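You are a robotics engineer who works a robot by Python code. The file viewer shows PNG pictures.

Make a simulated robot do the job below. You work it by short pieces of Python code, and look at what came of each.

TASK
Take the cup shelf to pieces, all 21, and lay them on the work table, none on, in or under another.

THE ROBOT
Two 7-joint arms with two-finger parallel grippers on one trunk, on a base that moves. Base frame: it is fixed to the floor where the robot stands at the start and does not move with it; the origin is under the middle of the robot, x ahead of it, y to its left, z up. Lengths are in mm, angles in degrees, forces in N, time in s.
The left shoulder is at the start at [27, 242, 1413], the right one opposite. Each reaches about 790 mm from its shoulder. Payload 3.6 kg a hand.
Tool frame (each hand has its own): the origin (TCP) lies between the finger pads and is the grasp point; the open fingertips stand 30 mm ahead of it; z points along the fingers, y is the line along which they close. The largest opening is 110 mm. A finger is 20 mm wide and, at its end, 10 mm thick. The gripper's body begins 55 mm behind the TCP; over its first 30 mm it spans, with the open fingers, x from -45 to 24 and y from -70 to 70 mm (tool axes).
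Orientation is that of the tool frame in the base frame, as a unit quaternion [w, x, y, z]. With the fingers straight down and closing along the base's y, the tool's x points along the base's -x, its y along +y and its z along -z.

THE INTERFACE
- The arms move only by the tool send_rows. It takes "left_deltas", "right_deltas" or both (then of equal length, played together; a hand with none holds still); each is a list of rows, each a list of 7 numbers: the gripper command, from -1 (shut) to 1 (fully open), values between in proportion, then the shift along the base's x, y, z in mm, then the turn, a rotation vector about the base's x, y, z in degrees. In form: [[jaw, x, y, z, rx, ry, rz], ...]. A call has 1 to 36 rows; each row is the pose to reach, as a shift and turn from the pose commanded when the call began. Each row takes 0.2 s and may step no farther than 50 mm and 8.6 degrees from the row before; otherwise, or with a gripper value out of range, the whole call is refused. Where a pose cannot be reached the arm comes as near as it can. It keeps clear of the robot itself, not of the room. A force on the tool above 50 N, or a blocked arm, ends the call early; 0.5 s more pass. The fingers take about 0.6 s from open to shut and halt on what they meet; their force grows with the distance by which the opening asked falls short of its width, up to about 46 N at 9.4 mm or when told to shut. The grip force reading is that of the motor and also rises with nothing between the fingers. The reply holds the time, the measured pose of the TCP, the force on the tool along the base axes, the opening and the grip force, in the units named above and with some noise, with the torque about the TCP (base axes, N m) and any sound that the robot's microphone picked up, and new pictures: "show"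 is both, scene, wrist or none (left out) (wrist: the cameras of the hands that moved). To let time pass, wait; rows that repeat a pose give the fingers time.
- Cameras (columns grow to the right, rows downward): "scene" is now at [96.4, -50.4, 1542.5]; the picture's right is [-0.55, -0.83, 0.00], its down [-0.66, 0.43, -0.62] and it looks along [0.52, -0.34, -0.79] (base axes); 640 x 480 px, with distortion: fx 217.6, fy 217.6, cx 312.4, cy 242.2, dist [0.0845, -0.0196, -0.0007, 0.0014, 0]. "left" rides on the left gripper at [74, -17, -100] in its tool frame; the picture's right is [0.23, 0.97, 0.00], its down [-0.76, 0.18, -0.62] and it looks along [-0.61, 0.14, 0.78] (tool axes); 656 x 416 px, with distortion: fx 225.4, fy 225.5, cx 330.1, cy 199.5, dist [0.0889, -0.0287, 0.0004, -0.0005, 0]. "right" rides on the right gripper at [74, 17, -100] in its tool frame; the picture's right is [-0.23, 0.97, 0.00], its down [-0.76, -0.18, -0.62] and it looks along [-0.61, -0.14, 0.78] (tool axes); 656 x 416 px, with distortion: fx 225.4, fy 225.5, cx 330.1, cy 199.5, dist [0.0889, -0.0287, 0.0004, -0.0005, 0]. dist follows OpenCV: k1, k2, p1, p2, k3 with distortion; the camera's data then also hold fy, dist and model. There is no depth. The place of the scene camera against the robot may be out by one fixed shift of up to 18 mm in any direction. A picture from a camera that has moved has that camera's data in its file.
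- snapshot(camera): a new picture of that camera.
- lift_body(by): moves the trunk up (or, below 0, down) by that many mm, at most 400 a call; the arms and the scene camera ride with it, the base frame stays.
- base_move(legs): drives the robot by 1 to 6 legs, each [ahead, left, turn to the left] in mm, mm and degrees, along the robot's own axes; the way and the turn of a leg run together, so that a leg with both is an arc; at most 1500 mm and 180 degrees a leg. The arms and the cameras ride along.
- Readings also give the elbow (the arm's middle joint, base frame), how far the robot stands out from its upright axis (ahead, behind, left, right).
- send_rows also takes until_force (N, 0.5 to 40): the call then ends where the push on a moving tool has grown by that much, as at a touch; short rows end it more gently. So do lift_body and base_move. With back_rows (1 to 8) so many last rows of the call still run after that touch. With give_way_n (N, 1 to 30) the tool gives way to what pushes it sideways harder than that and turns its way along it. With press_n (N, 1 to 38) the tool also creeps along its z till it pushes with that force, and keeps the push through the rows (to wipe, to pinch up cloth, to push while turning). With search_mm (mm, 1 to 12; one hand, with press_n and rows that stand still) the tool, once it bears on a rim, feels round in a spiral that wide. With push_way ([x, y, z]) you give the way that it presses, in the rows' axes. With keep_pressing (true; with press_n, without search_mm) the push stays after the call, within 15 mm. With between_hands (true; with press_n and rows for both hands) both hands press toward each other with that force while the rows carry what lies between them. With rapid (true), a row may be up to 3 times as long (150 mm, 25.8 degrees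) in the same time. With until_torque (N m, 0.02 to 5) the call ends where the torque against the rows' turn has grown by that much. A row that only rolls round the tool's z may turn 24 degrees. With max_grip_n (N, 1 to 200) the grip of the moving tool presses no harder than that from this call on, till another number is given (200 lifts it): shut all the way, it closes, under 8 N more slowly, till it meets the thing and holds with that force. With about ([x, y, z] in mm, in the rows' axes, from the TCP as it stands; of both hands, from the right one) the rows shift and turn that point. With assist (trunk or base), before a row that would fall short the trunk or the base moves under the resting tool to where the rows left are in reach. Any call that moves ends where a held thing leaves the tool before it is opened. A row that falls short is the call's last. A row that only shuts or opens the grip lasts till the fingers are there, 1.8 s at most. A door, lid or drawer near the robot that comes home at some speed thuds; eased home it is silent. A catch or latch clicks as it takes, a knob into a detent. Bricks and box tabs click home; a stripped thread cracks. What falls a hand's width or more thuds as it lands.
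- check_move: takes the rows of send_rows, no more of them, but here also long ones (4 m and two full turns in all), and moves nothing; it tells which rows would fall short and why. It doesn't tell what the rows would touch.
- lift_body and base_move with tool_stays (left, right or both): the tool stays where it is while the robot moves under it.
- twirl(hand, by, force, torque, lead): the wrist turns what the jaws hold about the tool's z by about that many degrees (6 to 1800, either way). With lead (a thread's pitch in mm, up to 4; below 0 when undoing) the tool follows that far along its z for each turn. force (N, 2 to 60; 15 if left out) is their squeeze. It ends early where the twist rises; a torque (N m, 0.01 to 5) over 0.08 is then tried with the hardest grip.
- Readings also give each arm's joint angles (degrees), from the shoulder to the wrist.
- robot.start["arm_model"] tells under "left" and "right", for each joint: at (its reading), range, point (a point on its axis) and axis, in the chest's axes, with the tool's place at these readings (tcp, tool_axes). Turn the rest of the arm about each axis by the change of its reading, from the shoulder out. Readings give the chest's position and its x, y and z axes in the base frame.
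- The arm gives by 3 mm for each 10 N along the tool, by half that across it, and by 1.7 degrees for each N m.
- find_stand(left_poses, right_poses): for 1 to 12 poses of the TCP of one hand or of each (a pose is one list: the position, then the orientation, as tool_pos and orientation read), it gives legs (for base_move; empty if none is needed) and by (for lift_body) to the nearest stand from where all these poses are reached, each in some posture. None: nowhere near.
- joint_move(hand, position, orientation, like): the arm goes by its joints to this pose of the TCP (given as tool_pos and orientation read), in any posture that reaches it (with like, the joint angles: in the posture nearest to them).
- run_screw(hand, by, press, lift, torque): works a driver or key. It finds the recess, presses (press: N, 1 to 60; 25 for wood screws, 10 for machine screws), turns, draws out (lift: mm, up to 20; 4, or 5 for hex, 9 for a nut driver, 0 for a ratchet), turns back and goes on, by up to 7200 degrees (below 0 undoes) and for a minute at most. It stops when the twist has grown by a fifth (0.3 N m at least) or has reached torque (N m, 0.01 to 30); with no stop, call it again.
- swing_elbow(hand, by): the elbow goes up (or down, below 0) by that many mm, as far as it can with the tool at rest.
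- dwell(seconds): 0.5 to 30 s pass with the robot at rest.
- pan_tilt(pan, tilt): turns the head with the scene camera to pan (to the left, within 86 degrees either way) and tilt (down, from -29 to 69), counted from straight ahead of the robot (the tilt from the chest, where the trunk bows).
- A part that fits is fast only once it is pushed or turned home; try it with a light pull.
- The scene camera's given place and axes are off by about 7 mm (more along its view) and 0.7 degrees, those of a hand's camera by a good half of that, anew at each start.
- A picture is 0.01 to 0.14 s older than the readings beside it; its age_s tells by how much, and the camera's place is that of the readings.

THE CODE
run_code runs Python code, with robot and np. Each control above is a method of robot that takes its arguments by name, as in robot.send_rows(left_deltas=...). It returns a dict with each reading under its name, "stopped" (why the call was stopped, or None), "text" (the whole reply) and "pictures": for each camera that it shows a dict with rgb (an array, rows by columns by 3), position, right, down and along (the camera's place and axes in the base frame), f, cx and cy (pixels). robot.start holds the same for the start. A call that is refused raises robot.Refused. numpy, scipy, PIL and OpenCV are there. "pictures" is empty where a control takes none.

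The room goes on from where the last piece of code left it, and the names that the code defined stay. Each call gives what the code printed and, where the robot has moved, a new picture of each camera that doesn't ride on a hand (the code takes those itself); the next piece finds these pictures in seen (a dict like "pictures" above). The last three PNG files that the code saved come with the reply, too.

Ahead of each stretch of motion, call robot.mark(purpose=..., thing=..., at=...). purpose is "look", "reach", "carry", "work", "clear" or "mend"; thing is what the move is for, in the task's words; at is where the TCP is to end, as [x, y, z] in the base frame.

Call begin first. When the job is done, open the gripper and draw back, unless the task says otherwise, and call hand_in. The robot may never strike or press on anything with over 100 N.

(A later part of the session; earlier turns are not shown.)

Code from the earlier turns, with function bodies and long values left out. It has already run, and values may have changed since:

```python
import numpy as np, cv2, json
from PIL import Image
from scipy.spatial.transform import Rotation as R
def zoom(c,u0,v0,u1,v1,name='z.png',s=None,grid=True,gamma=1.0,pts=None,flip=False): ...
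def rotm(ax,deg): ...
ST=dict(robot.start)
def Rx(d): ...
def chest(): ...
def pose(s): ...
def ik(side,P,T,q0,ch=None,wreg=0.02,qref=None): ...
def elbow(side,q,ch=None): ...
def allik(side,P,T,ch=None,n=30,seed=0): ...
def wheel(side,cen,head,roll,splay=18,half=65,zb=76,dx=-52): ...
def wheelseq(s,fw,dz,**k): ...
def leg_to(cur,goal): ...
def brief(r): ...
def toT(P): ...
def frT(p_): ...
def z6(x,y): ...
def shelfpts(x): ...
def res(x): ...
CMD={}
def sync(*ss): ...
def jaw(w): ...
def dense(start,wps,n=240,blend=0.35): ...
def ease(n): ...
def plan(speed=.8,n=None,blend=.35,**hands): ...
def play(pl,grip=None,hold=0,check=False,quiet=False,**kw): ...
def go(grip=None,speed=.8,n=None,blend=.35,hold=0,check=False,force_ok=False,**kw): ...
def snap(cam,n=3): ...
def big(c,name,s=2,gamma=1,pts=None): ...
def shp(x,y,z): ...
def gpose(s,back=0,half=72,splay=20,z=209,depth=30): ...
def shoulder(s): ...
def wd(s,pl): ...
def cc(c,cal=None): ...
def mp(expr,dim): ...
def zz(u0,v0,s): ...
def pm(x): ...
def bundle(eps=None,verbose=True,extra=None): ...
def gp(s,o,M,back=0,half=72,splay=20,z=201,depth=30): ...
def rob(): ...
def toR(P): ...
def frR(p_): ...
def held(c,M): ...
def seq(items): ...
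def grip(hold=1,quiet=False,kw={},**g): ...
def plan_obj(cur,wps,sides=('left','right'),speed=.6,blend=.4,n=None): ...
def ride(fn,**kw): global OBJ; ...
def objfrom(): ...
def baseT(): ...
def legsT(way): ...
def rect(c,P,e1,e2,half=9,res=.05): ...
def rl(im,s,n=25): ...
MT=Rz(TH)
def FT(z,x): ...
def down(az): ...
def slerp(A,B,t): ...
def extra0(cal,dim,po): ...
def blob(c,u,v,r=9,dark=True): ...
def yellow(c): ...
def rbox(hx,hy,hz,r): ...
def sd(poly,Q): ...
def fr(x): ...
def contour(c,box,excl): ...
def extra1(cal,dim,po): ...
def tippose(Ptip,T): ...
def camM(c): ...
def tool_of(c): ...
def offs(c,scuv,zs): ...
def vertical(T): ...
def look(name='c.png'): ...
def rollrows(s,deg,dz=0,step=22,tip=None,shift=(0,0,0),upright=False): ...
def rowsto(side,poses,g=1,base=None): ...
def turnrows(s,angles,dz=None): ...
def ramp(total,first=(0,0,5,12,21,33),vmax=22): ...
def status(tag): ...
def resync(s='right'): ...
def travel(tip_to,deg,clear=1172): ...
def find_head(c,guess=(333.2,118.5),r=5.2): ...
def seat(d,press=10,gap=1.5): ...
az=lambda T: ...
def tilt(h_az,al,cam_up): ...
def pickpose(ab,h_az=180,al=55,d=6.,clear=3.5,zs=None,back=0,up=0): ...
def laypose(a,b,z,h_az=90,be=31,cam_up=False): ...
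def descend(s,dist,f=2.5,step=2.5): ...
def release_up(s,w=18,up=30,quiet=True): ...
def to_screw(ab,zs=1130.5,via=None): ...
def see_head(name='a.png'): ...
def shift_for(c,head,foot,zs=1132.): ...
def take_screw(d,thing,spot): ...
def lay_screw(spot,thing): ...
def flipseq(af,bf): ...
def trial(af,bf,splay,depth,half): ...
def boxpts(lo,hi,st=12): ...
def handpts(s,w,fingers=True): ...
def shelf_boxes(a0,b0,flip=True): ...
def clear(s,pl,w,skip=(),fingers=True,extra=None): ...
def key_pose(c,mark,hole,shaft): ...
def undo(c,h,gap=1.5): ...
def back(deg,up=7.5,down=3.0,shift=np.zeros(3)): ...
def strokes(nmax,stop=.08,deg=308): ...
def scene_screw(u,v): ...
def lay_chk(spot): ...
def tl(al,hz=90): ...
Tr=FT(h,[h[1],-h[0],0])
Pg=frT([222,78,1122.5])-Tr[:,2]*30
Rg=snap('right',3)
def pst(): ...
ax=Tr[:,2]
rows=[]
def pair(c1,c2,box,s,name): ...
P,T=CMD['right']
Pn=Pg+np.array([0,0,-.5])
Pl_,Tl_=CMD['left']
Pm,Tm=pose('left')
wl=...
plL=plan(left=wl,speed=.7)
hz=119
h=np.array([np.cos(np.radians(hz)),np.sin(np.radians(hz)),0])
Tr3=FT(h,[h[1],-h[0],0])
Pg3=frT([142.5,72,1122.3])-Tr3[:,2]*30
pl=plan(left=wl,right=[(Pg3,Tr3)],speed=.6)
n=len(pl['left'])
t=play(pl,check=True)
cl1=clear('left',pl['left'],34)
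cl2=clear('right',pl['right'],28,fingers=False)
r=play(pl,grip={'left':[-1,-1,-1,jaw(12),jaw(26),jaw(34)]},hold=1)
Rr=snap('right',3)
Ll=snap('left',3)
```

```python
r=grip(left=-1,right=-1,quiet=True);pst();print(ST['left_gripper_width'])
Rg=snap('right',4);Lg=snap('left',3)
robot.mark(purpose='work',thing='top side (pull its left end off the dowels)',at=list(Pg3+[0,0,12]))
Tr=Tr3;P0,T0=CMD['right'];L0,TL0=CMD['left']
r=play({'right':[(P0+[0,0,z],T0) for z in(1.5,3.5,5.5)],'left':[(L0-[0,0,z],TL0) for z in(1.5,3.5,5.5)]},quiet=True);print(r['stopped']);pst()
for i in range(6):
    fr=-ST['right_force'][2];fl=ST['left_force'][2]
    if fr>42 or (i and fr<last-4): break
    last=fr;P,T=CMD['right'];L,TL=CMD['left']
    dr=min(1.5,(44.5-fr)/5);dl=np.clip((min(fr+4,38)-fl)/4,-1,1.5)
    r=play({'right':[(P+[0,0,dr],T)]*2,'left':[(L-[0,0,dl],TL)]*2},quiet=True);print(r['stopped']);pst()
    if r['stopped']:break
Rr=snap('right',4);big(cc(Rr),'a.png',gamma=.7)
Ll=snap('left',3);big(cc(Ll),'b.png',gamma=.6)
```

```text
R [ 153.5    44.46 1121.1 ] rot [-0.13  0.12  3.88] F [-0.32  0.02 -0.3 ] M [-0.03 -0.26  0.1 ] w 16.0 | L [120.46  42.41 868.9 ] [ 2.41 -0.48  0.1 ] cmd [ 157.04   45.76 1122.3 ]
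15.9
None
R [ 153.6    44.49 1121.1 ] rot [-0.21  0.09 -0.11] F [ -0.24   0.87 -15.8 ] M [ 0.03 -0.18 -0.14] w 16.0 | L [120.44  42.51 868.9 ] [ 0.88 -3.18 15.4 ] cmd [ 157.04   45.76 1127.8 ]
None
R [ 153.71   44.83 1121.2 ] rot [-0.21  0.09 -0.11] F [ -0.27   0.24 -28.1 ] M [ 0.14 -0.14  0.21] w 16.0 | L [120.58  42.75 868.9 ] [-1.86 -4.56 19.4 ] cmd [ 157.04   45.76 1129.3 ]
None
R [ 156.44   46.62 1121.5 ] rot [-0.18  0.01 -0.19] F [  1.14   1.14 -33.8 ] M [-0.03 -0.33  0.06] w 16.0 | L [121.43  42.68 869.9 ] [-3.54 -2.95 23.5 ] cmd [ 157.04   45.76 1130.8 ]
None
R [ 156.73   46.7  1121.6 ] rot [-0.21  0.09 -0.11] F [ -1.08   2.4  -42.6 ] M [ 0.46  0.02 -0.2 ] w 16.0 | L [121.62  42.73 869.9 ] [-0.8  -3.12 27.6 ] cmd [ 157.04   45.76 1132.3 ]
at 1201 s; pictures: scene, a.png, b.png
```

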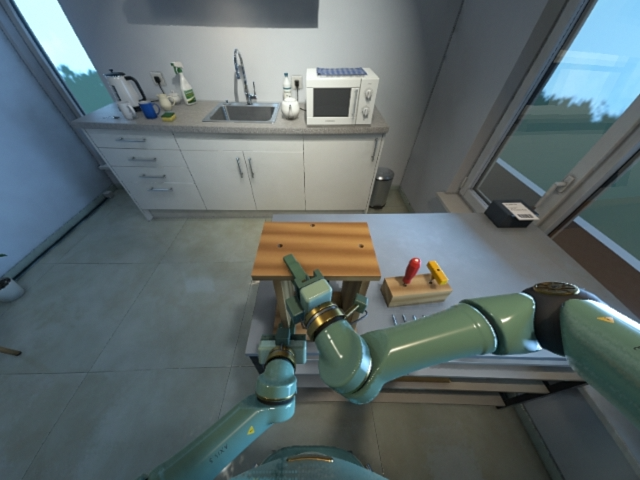

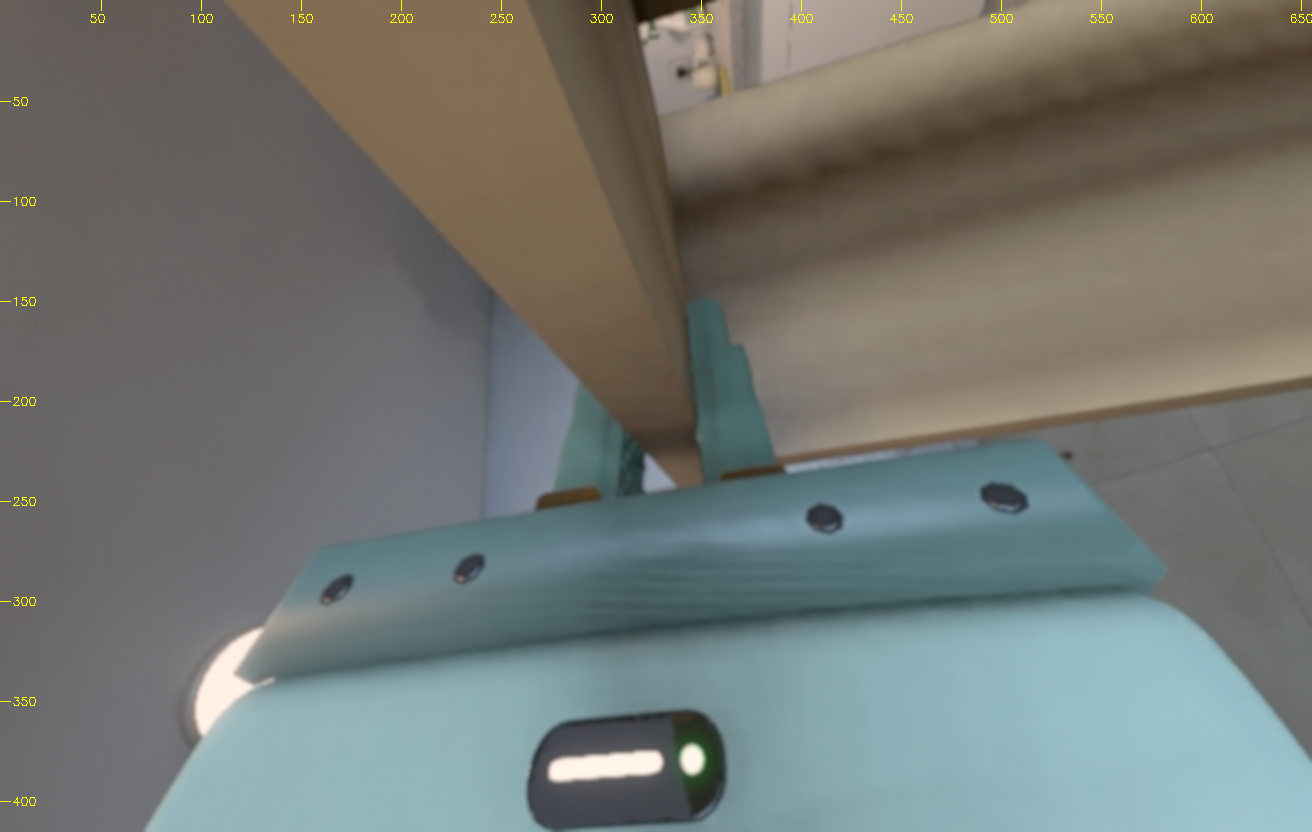

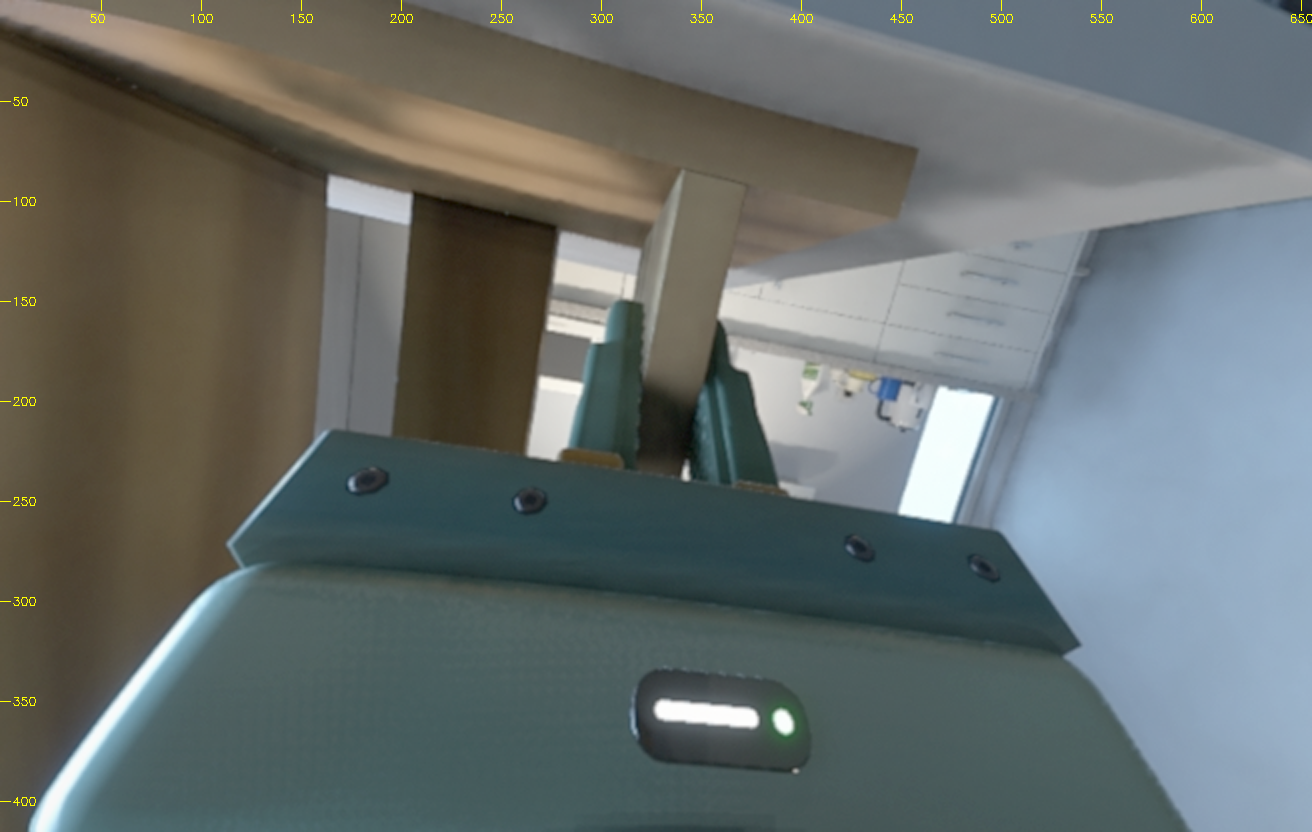

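```python
P,T=CMD['right'];L,TL=CMD['left']
r=play({'right':[(P-[0,0,z*.5],rotm(MT[:,1],z*.7)@T) for z in(1,2,2)],'left':[(L-[0,0,z],TL) for z in(1,2,2)]},quiet=True);print(r['stopped']);pst()
for i in range(6):
    fr=-ST['right_force'][2];fl=ST['left_force'][2]
    if fr>46.3 or (i and fr<last-4): break
    last=fr;P,T=CMD['right'];L,TL=CMD['left']
    dr=min(.8,(47.5-fr)/6);dl=np.clip((39-fl)/5,-1,.8)
    r=play({'right':[(P+[0,0,dr],rotm(MT[:,1],.3)@T)]*2,'left':[(L-[0,0,dl],TL)]*2},quiet=True);print(r['stopped']);pst()
    if r['stopped']:break
Rr=snap('right',4);pair(Rg,Rr,(290,20,380,180),7,'a.png')
Ll=snap('left',6);zoom(cc(Ll),0,0,400,140,'b.png',gamma=.6,s=4)
```

```text
None
R [ 156.7    46.79 1121.6 ] rot [-0.27  0.24 -0.11] F [  0.27   2.04 -37.8 ] M [ 0.03 -0.73  0.09] w 16.0 | L [121.72  42.76 869.7 ] [-0.25 -4.74 32.6 ] cmd [ 157.04   45.76 1131.3 ]
None
R [ 156.7    46.79 1121.6 ] rot [-0.2   0.27 -0.12] F [  2.04   3.88 -40.3 ] M [ 0.29 -0.81 -0.15] w 16.0 | L [121.69  42.85 869.6 ] [-2.05 -4.61 36.  ] cmd [ 157.04   45.76 1132.1 ]
None
R [ 156.7    46.79 1121.6 ] rot [-0.26  0.42 -0.12] F [  1.81   3.61 -42.6 ] M [ 0.31 -0.81  0.02] w 16.0 | L [121.69  42.85 869.6 ] [-2.46 -4.62 35.2 ] cmd [ 157.04   45.76 1132.9 ]
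None
R [ 156.7    46.79 1121.7 ] rot [-0.61  0.63 -0.11] F [  0.43   4.47 -44.9 ] M [ 0.29 -0.97  0.07] w 16.1 | L [121.69  42.85 869.5 ] [-1.53 -3.12 38.5 ] cmd [ 157.04   45.76 1133.7 ]
None
R [ 156.7    46.79 1121.7 ] rot [-0.61  0.63 -0.11] F [  1.11   4.25 -45.6 ] M [ 0.22 -1.01  0.13] w 16.1 | L [121.69  42.85 869.5 ] [-1.94 -3.13 36.7 ] cmd [ 157.04   45.76 1134.13]
None
R [ 156.7    46.79 1121.7 ] rot [-0.67  0.78 -0.11] F [  0.81   3.85 -44.8 ] M [ 0.09 -1.14  0.  ] w 16.1 | L [121.69  42.85 869.4 ] [-2.45 -3.16 41.  ] cmd [ 157.04   45.76 1134.45]
None
R [ 156.8    46.82 1121.7 ] rot [-0.73  0.93 -0.11] F [  1.69   5.55 -47.1 ] M [-0.01 -1.29  0.14] w 16.2 | L [121.69  42.85 869.4 ] [-2.46 -5.76 37.6 ] cmd [ 157.04   45.76 1134.9 ]
at 1205 s; pictures: scene, a.png, b.png
```

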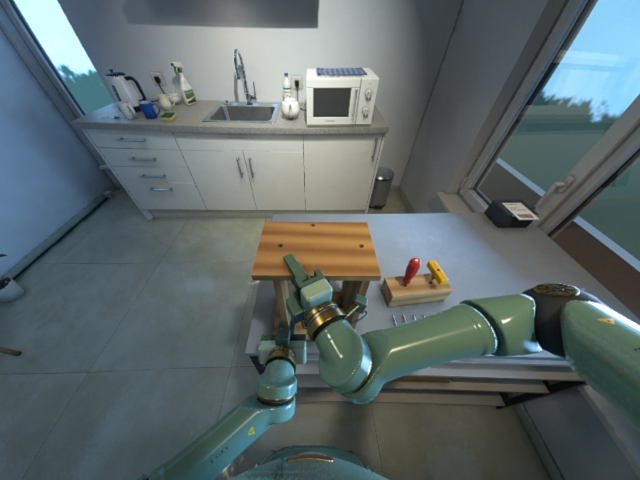

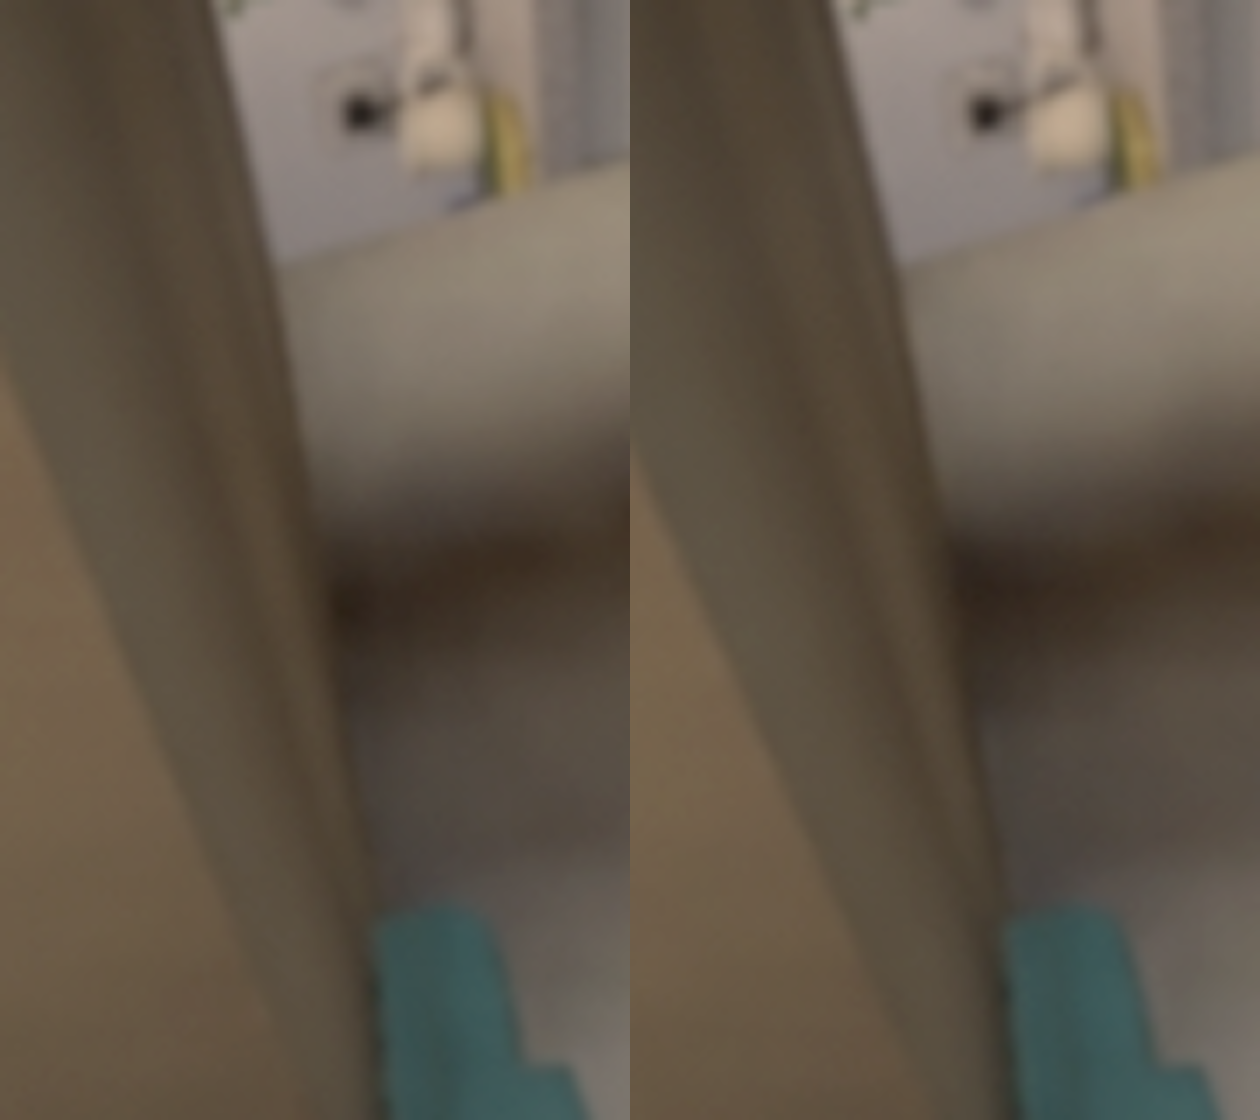

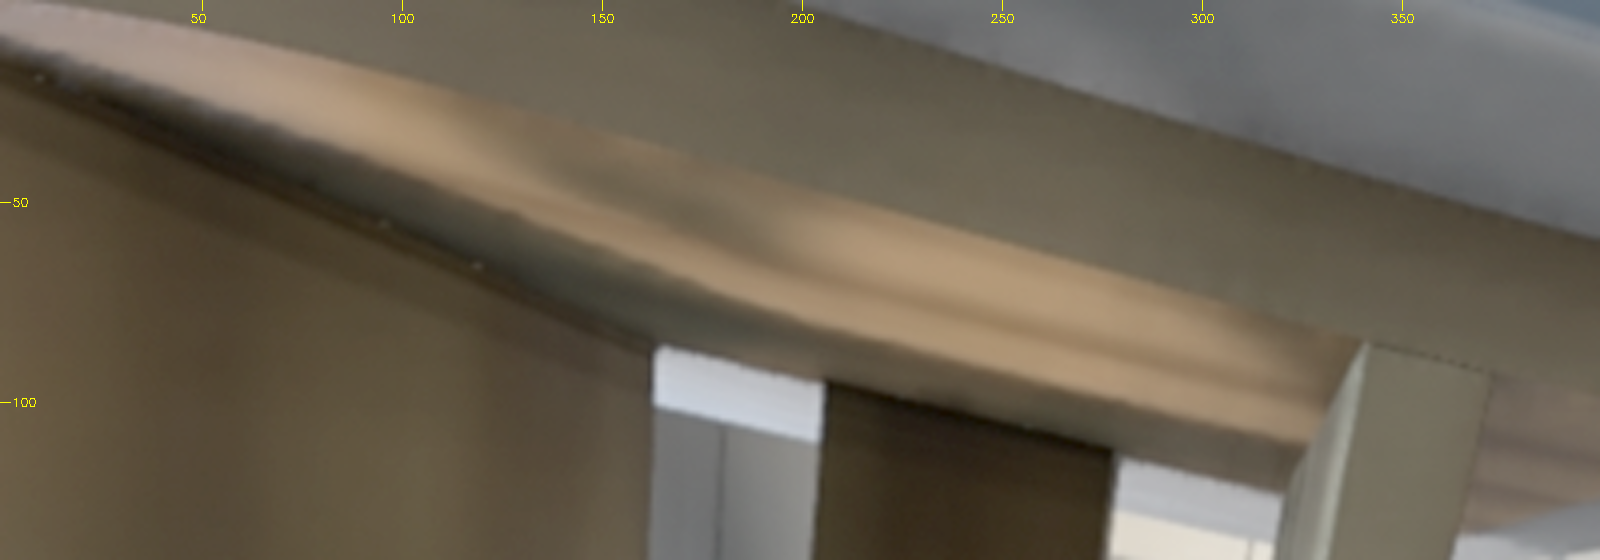

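```python
P,T=CMD['right'];L,TL=CMD['left']
r=play({'right':[(P+[0,0,z],T) for z in(5.5,5.5,-2)],'left':[(L-[0,0,z],TL) for z in(2.5,2.5,-2)]});pst()
Rr=snap('right',4);big(cc(Rr),'a.png',gamma=.7)
Ll=snap('left',3);big(cc(Ll),'b.png',gamma=.6)
```

```text
t=1205.7 stopped=stopped in row 2 (right hand): the force on the tool passed its limit at 53 N (the readings are from after the stop); the commanded pose is now the measured one
L p=[485.6, -713.1, 868.5] F=[-1.8, -0.9, 1.1] M=[-0.33, 0.14, -0.06] w=16.0 g=46.1 q=[1, 12, -50, 91, -40, -59, 94]
R p=[519.5, -718.2, 1122.8] F=[-0.2, 0.4, -5.6] M=[0.12, -0.39, 0.01] w=15.8 g=45.8 q=[61, 23, -105, 121, -15, -89, 33]
left joints allow a turn about the tool's z of: [350.0, -80.0]
right joints allow a turn about the tool's z of: [240.0, -270.0]
stops so far: 1, the hardest at 53 N
stopped in row 2 (right hand): the force on the tool passed its limit at 53 N (the readings are from after the stop); the commanded pose is now the measured one
R [ 155.66   46.82 1122.8 ] rot [-0.48  0.33 -0.11] F [-0.3   0.33 -5.6 ] M [ 0.22 -0.34  0.01] w 15.8 | L [121.62  42.73 868.5 ] [-1.5  -1.35  1.1 ] cmd [ 155.66   46.82 1122.8 ]
at 1206 s; hardest force stop 53 N; pictures: scene, a.png, b.png
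```

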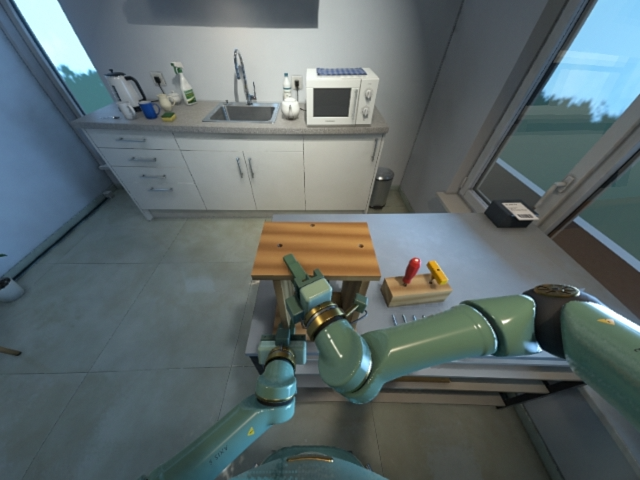

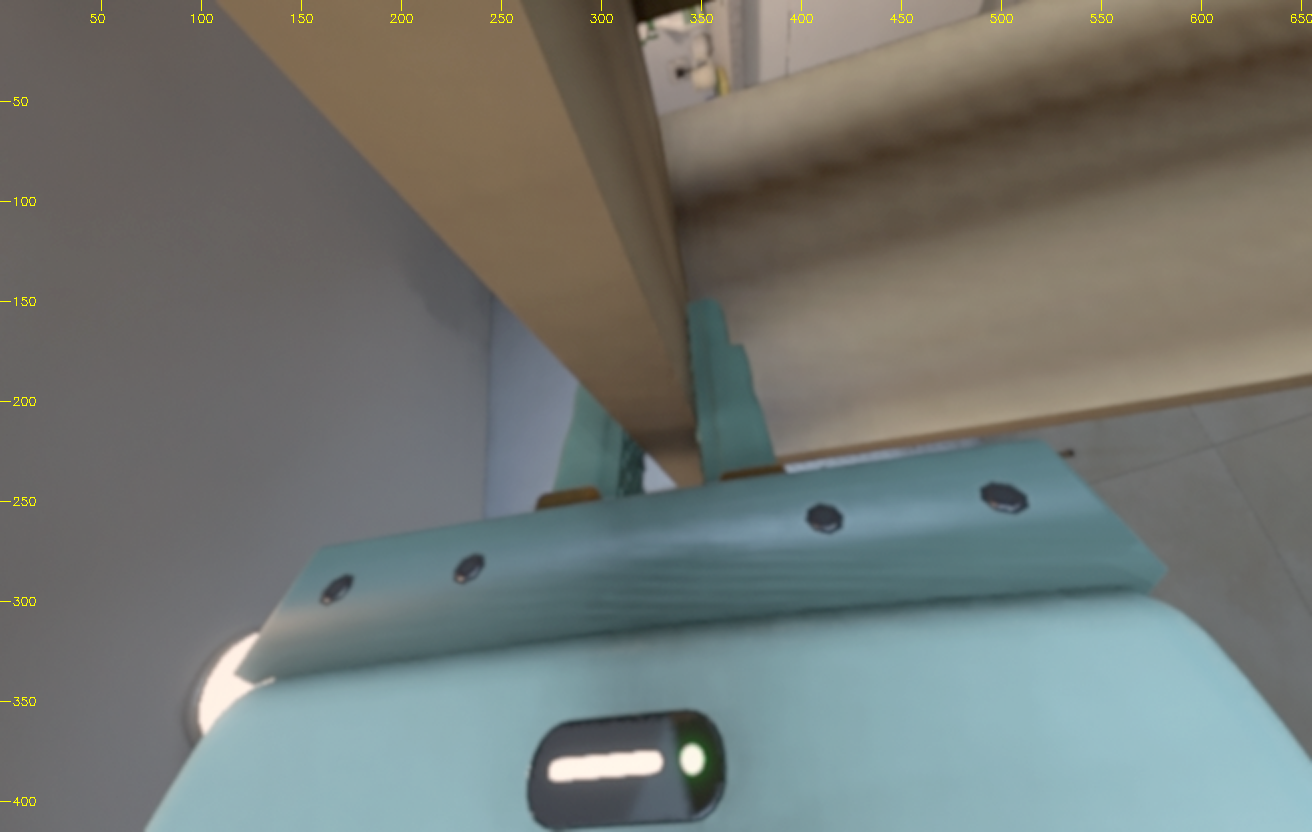

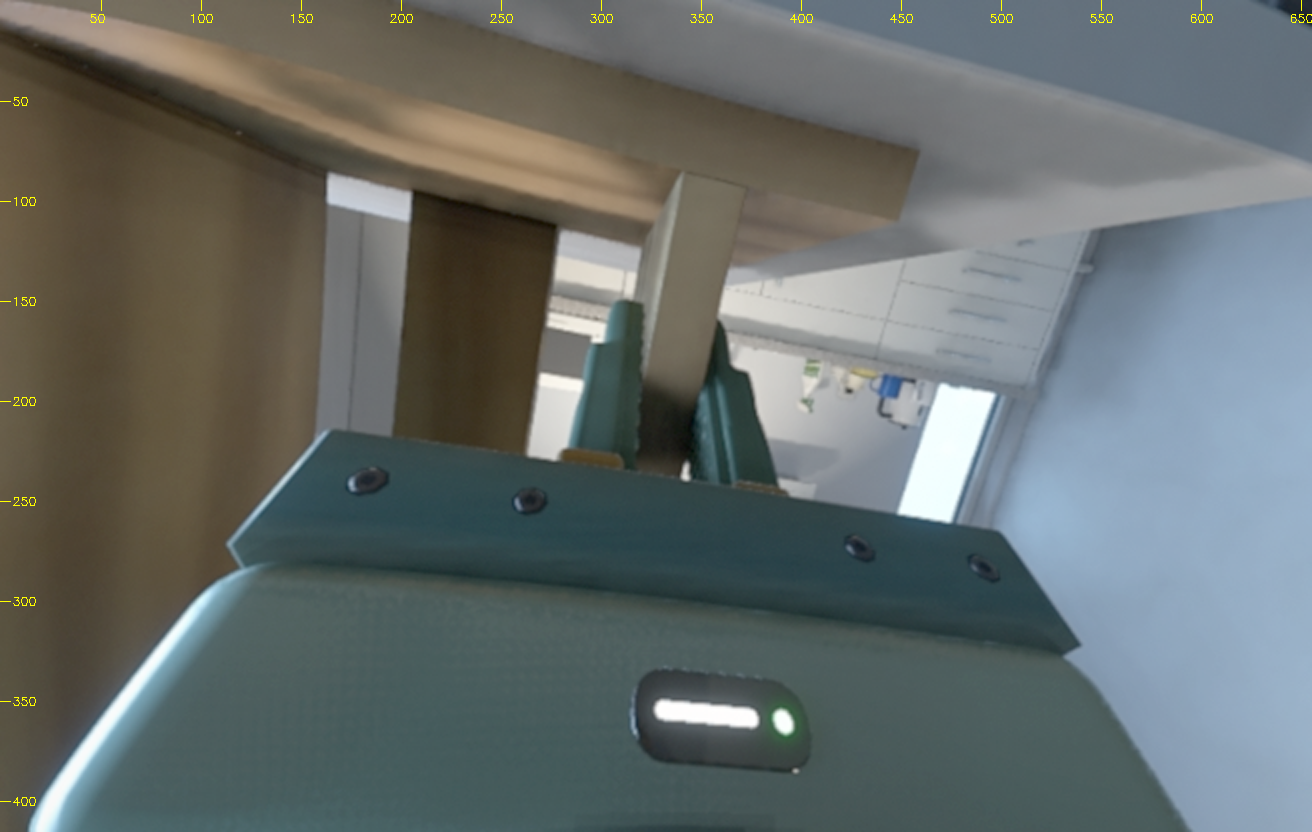

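```python
Rr=snap('right',8);pair(Rg,Rr,(300,0,400,245),5,'a.png')
def edge_prof(c,v,u0,u1): return c['rgb'][v-2:v+3,u0:u1].astype(float).mean((0,2)).round(0)
for v in(70,140,215):
    print(v);print(edge_prof(Rg,v,322,356));print(edge_prof(Rr,v,322,356))
S=snap('scene',6);zoom(cc(S),235,205,395,365,'b.png',gamma=.7)
```

```text
70
[42. 40. 39. 39. 39. 40. 40. 39. 43. 58. 69. 73. 74. 76. 78. 80. 81. 81. 81. 82. 83. 84. 86. 87. 88. 89. 89. 89. 88. 88. 88. 88. 88. 89.]
[45. 44. 43. 42. 43. 44. 43. 41. 46. 61. 73. 78. 79. 81. 84. 86. 87. 87. 88. 88. 89. 91. 93. 94. 95. 95. 96. 95. 94. 94. 95. 95. 95. 95.]
140
[49. 50. 49. 49. 48. 47. 46. 46. 44. 43. 42. 41. 39. 38. 38. 38. 38. 37. 36. 34. 33. 34. 35. 37. 38. 39. 40. 40. 40. 41. 41. 41. 41. 42.]
[53. 53. 52. 52. 52. 51. 50. 49. 48. 47. 46. 44. 42. 41. 40. 41. 41. 40. 38. 34. 33. 35. 39. 40. 41. 41. 42. 43. 43. 44. 44. 44. 44. 44.]
215
[30. 30. 30. 30. 30. 30. 30. 30. 30. 30. 30. 30. 30. 30. 29. 29. 29. 28. 28. 27. 27. 26. 25. 23. 23. 29. 41. 52. 56. 56. 56. 55. 54. 52.]
[33. 33. 33. 33. 32. 33. 33. 33. 33. 33. 33. 32. 32. 32. 31. 31. 31. 30. 30. 29. 28. 28. 26. 26. 26. 32. 44. 56. 61. 61. 60. 59. 58. 57.]
at 1206 s; pictures: a.png, b.png
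```

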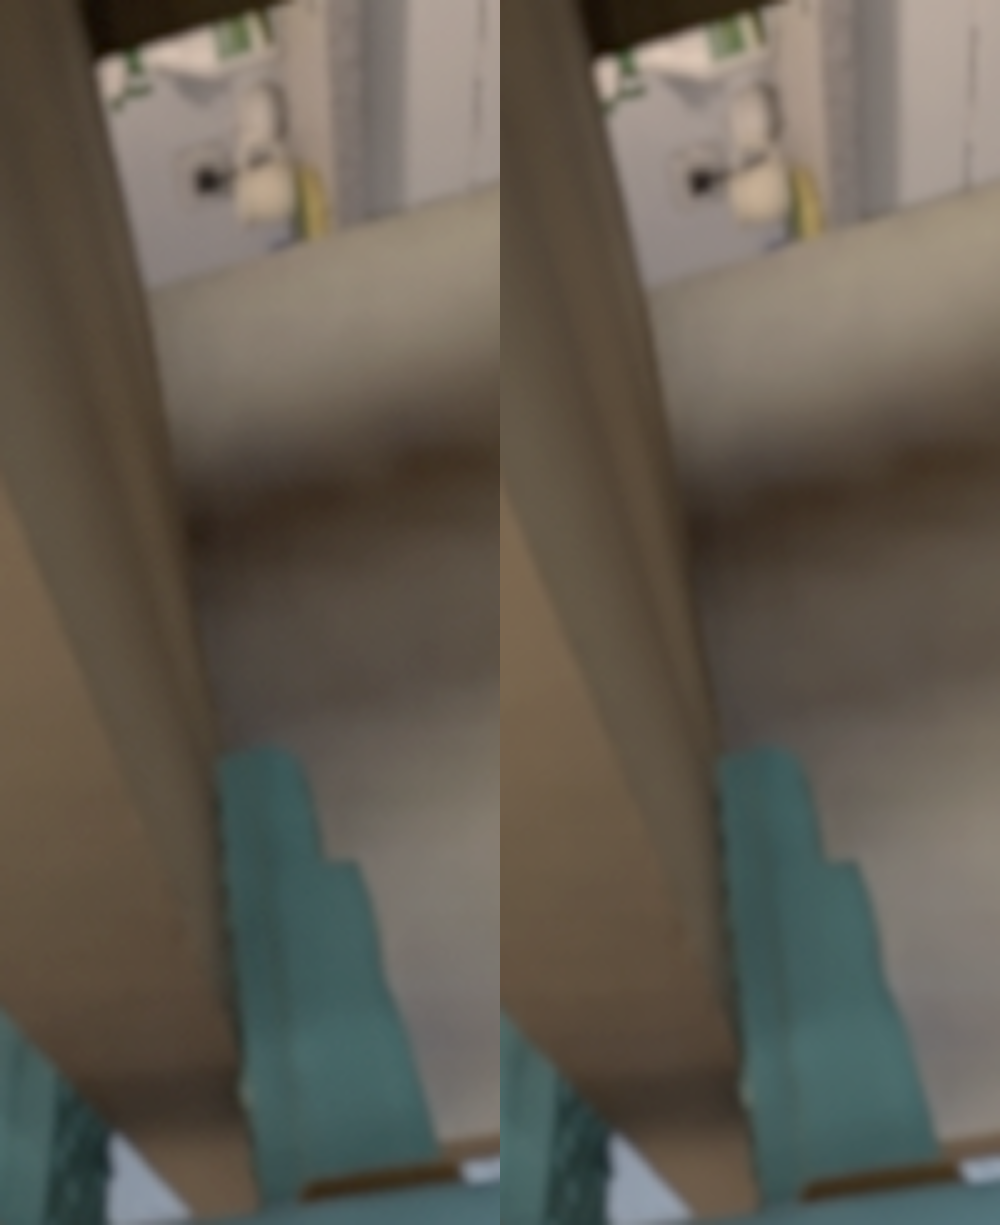

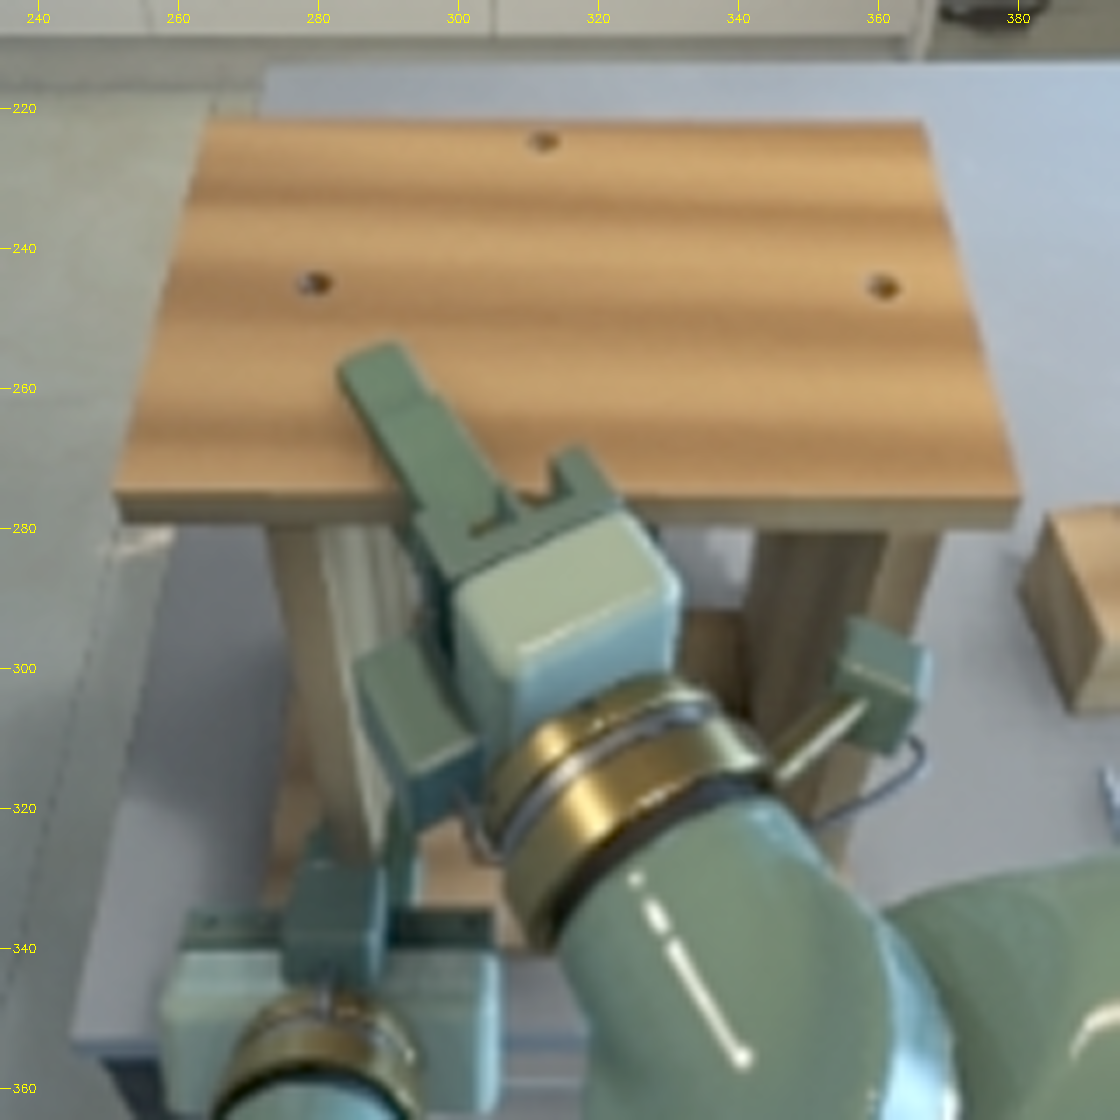

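```python
import time;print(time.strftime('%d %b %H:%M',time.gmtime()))
pics={}
for n,v in list(globals().items()):
    if isinstance(v,dict) and 'rgb' in v: pics[n]=v
    elif isinstance(v,dict):
        for m,u in v.items():
            if isinstance(u,dict) and 'rgb' in u: pics[f'{n}.{m}']=u
            elif isinstance(u,dict) and m=='pictures':
                for q,w_ in u.items(): pics[f'{n}.{q}']=w_
uniq={};
for n,v in pics.items():
    key=v['rgb'][::37,::41].tobytes()
    if key not in uniq: uniq[key]=(n,v)
L=list(uniq.values());print(len(L),[n for n,_ in L])
tiles=[]
for n,v in L:
    t=cv2.resize((255*(v['rgb']/255.)**.75).astype(np.uint8),(262,180),interpolation=cv2.INTER_AREA).copy();cv2.putText(t,n,(3,14),0,.5,(255,255,0),1);tiles.append(t)
for j,name in enumerate(['a.png','b.png','c.png']):
    tt=tiles[j*30:(j+1)*30]
    if not tt: break
    while len(tt)%6: tt.append(np.zeros_like(tiles[0]))
    Image.fromarray(np.vstack([np.hstack(tt[i:i+6]) for i in range(0,len(tt),6)])).save(name)
```

```text
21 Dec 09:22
Traceback (most recent call last):
  File "code143", line 6, in <module>
    for m,u in v.items():
               ~~~~~~~^^
RuntimeError: dictionary changed size during iteration
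at 1206 s; pictures: none, as the robot has not moved
```

```python
def allpics():
    pics={}
    for n,v in list(globals().items()):
        if n in('pics','uniq'): continue
        if isinstance(v,dict) and 'rgb' in v: pics[n]=v
        elif isinstance(v,dict):
            for m,u in list(v.items()):
                if isinstance(u,dict) and 'rgb' in u: pics[f'{n}.{m}']=u
                elif isinstance(u,dict) and m=='pictures':
                    for q,w_ in u.items(): pics[f'{n}.{q}']=w_
    for q,w_ in robot.start['pictures'].items(): pics['start.'+q]=w_
    uniq={}
    for n,v in pics.items():
        key=v['rgb'][::37,::41].tobytes()
        if key not in uniq: uniq[key]=(n,v)
    return list(uniq.values())
PL=allpics();print(len(PL),[n for n,_ in PL])
tiles=[]
for n,v in PL:
    t=cv2.resize((255*(v['rgb']/255.)**.75).astype(np.uint8),(262,180),interpolation=cv2.INTER_AREA).copy();cv2.putText(t,n,(3,14),0,.5,(255,255,0),1);tiles.append(t)
for j,name in enumerate(['a.png','b.png','c.png']):
    tt=tiles[j*30:(j+1)*30]
    if not tt: break
    while len(tt)%6: tt.append(np.zeros_like(tiles[0]))
    Image.fromarray(np.vstack([np.hstack(tt[i:i+6]) for i in range(0,len(tt),6)])).save(name)
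```

```text
117 ['seen.scene', 'k', 'v.p.scene', 'v.p.right', 'v.p.left', 'v.c', 'v.S1', 'v.S2', 'v.S3', 'v.S4', 'v.L1', 'v.R1', 'v.S5', 'v.L2', 'v.R2', 'v.S6', 'v.L3', 'v.R3', 'v.S7', 'v.R4', 'v.R5', 'v.R6', 'v.R7', 'v.S8', 'v.R8', 'v.S9', 'v.R9', 'v.S10', 'v.R10', 'v.S11', 'v.R11', 'v.S12', 'v.Rn', 'v.R12', 'v.S13', 'v.R13', 'v.S14', 'v.Lc', 'v.R14', 'v.S15', 'v.R15', 'v.S16', 'v.R16', 'v.S17', 'v.R17', 'v.S18', 'v.R18', 'v.S19', 'v.Sx', 'v.R19', 'v.S20', 'v.R20', 'v.S21', 'v.R21', 'v.S22', 'v.R22', 'v.S23', 'v.R23', 'v.S24', 'v.R24', 'v.S25', 'v.R25', 'v.S26', 'v.R26', 'v.R27', 'v.R28', 'v.R29', 'v.R30', 'v.Rh', 'v.L4', 'v.R31', 'v.L5', 'v.L6', 'v.R32', 'v.R33', 'v.S30', 'v.R34', 'v.S31', 'v.R35', 'v.S32', 'v.R36', 'v.S33', 'v.R37', 'v.S34', 'v.R38', 'v.S35', 'v.R39', 'v.S36', 'v.R40', 'v.S37', 'v.R41', 'v.S38', 'v.R42', 'v.S39', 'v.R43', 'v.S40', 'v.R44', 'v.S41', 'v.R45', 'v.S42', 'v.R46', 'v.S43', 'v.R47', 'v.S44', 'v.R48', 'v.S45', 'v.R49', 'v.S46', 'v.R50', 'v.S47', 'v.s_', 'v.cl_', 'v.S', 'v.Rr', 'v.Ll', 'v.Rg', 'v.Lg']
at 1206 s; pictures: a.png, b.png, c.png
```

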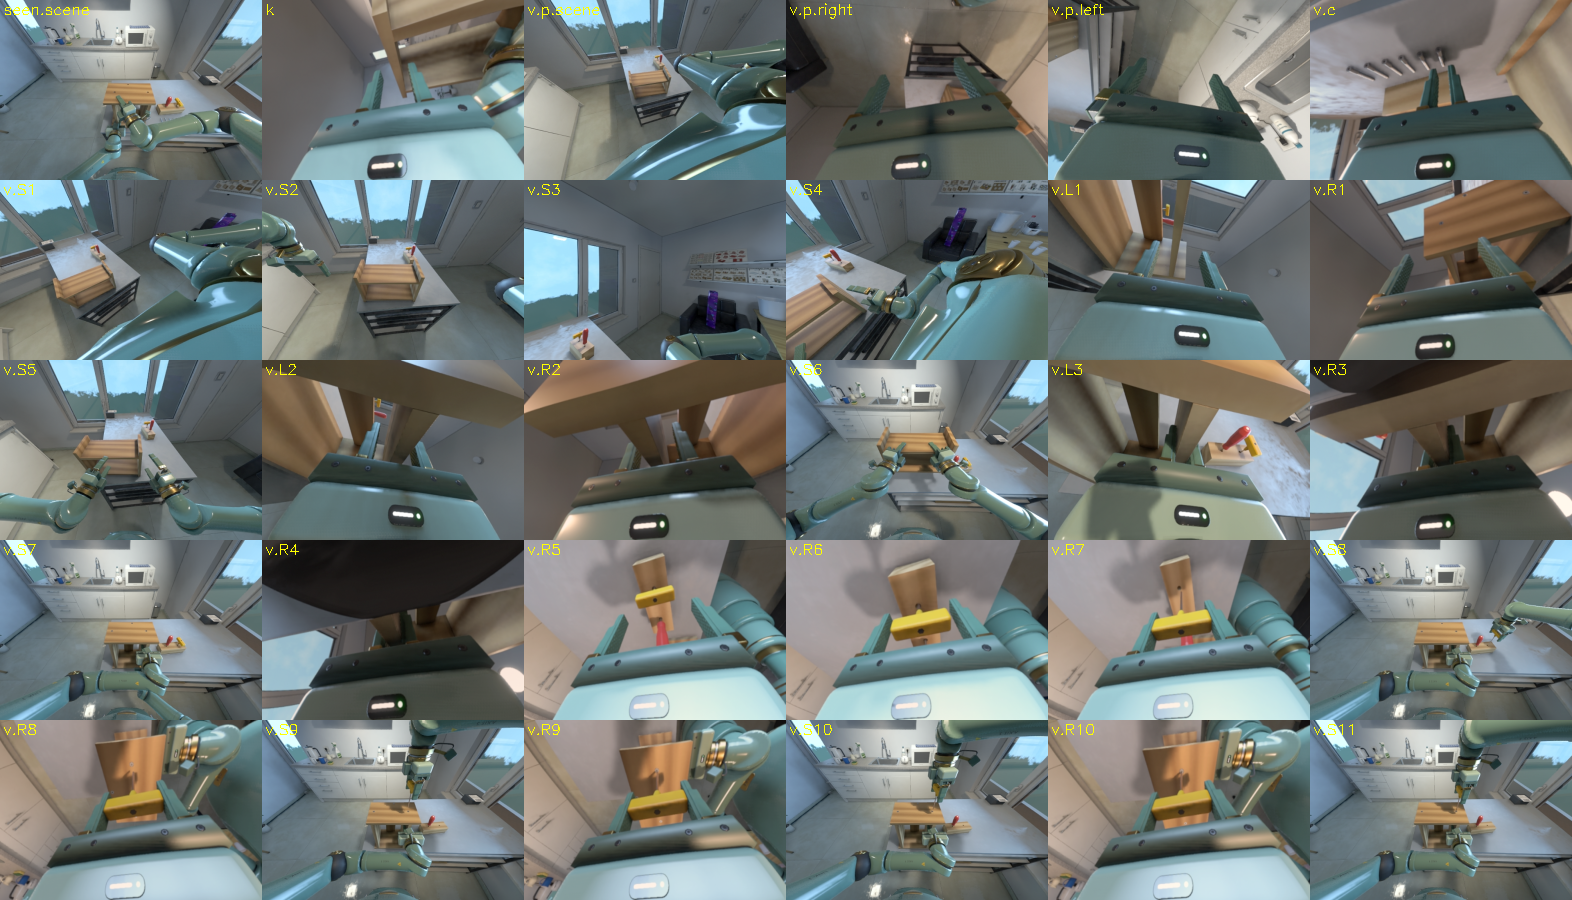

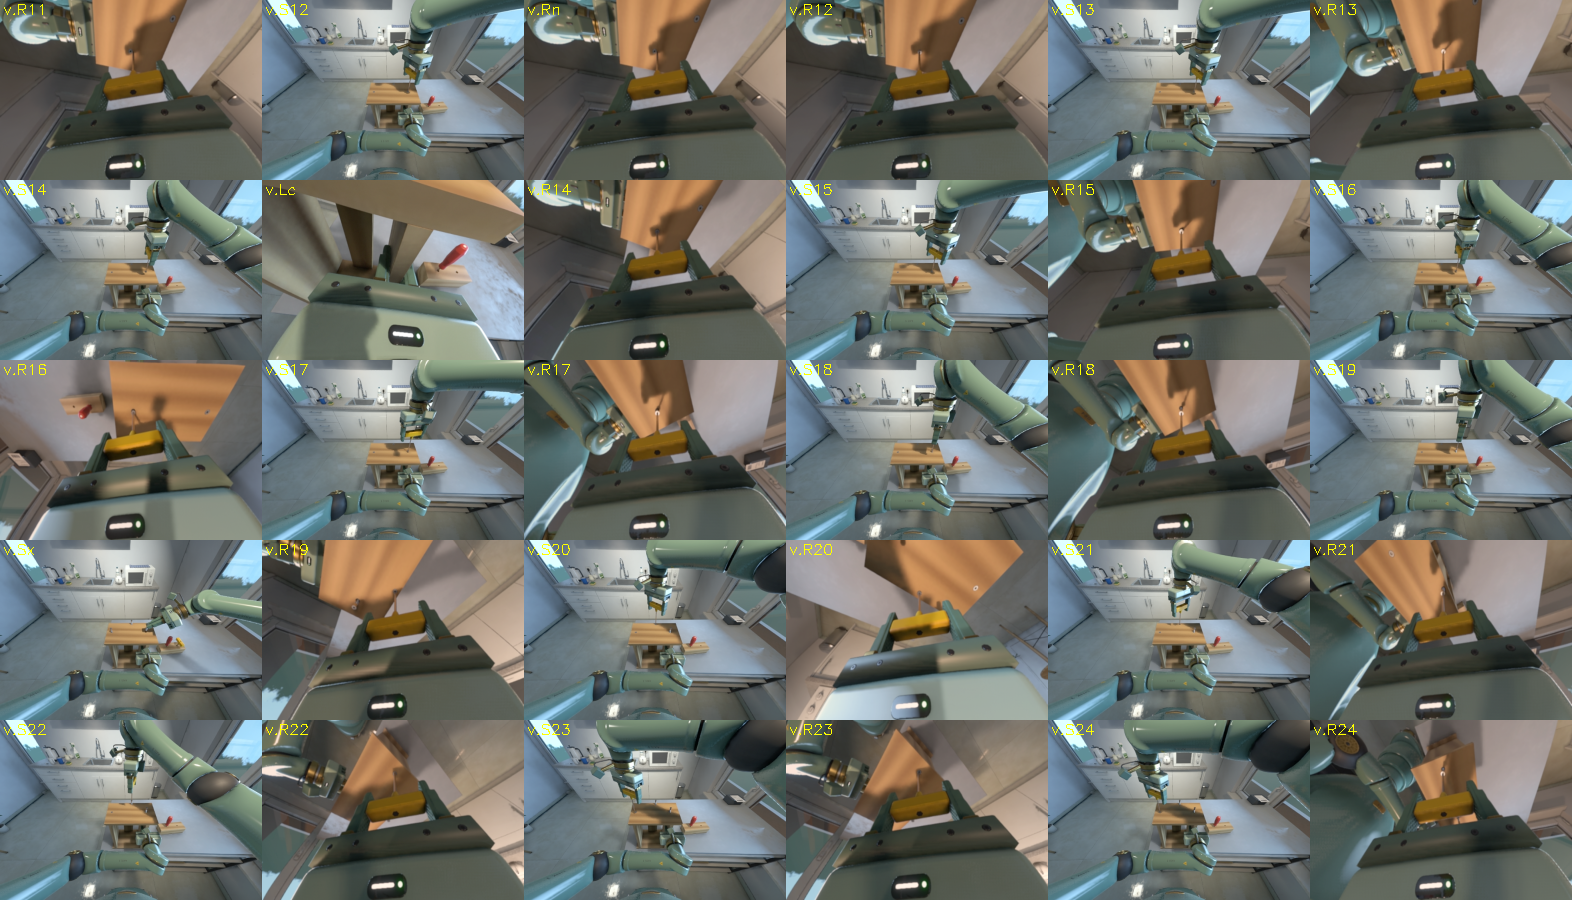

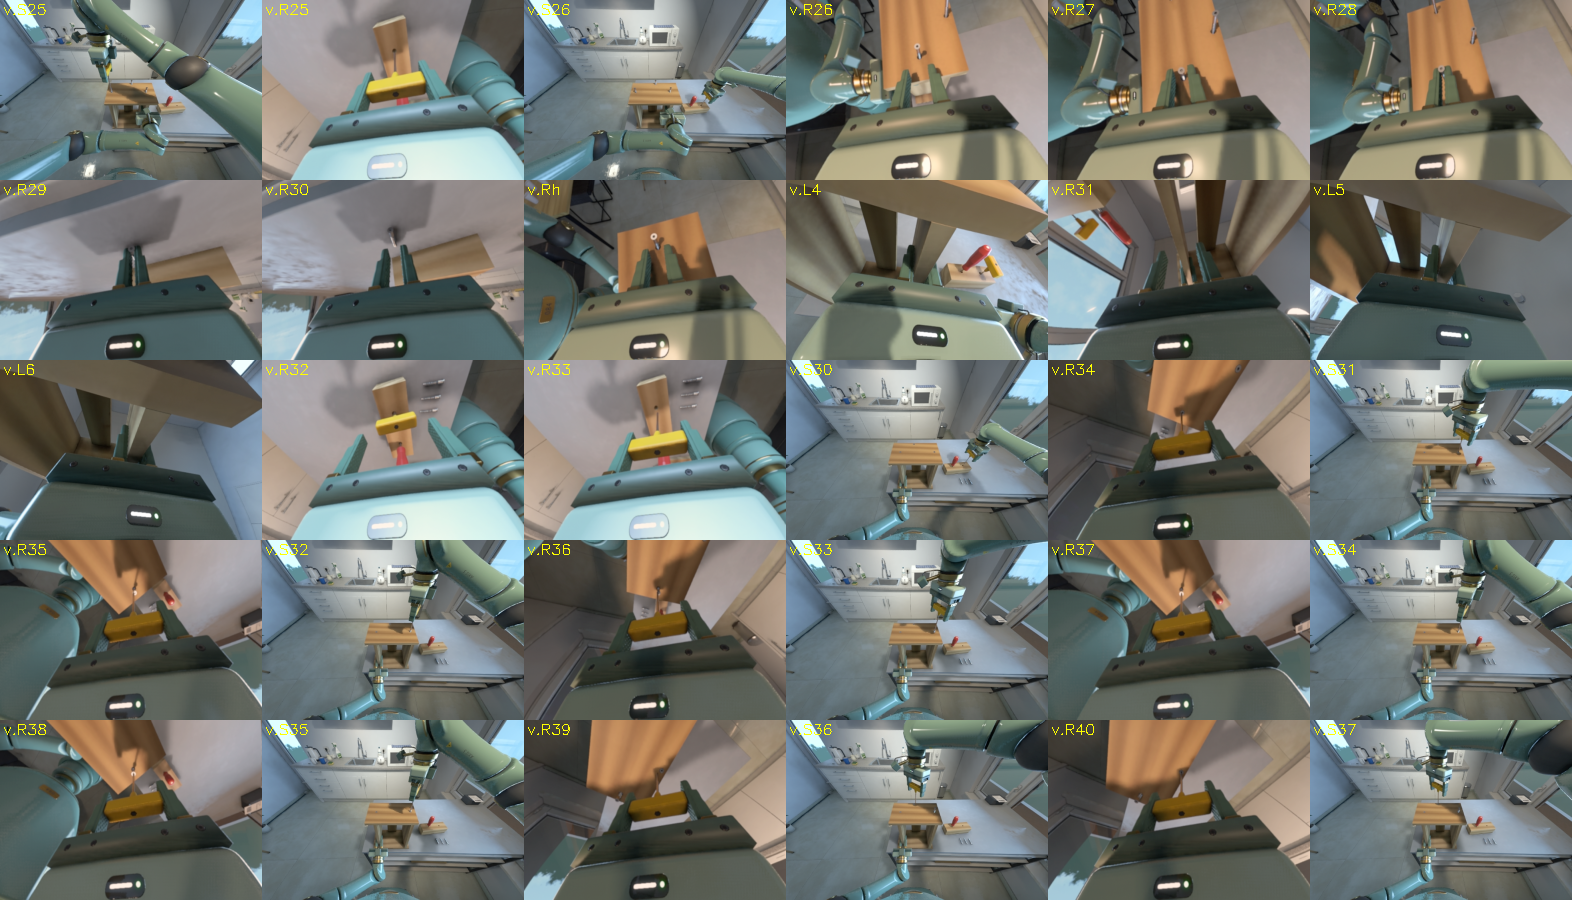

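```python
hz=95;h=np.array([np.cos(np.radians(hz)),np.sin(np.radians(hz)),0]);Tr4=FT(h,[h[1],-h[0],0])
Pg4=frT([212,102,1122.2])-Tr4[:,2]*30
Pl,Tl=laypose(208,111,816.5+7,90,48,False)
wl=[(frT([121.8,22,880]),tl(52)),(frT([122,-16,893]),tl(42)),(frT([165,-22,895]),tl(36)),(frT([203,-2,890]),tl(38)),(frT([208,58,868]),tl(45)),(Pl,Tl)]
wr=[(frT([200,55,1122.2]),slerp(Tr3,Tr4,.6)),(Pg4,Tr4)]
pl=plan(left=wl,right=wr,speed=.6);n=len(pl['left'])
t=play(pl,check=True);cl1=clear('left',pl['left'][:n-4],34);cl2=clear('right',pl['right'],28,fingers=False);print(n,t,cl1,clear('left',pl['left'][-4:],0),cl2)
```

```text
14 every row is in reach {'board1': (8, 3), 'lowside': (29, 0), 'board2': (30, 9)} {'lowside': (6, 3), 'board1': (18, 0), 'table': (22, 3), 'board2': (24, 3)} {'topside': (5, 13), 'board2': (19, 0)}
at 1206 s; pictures: scene
```

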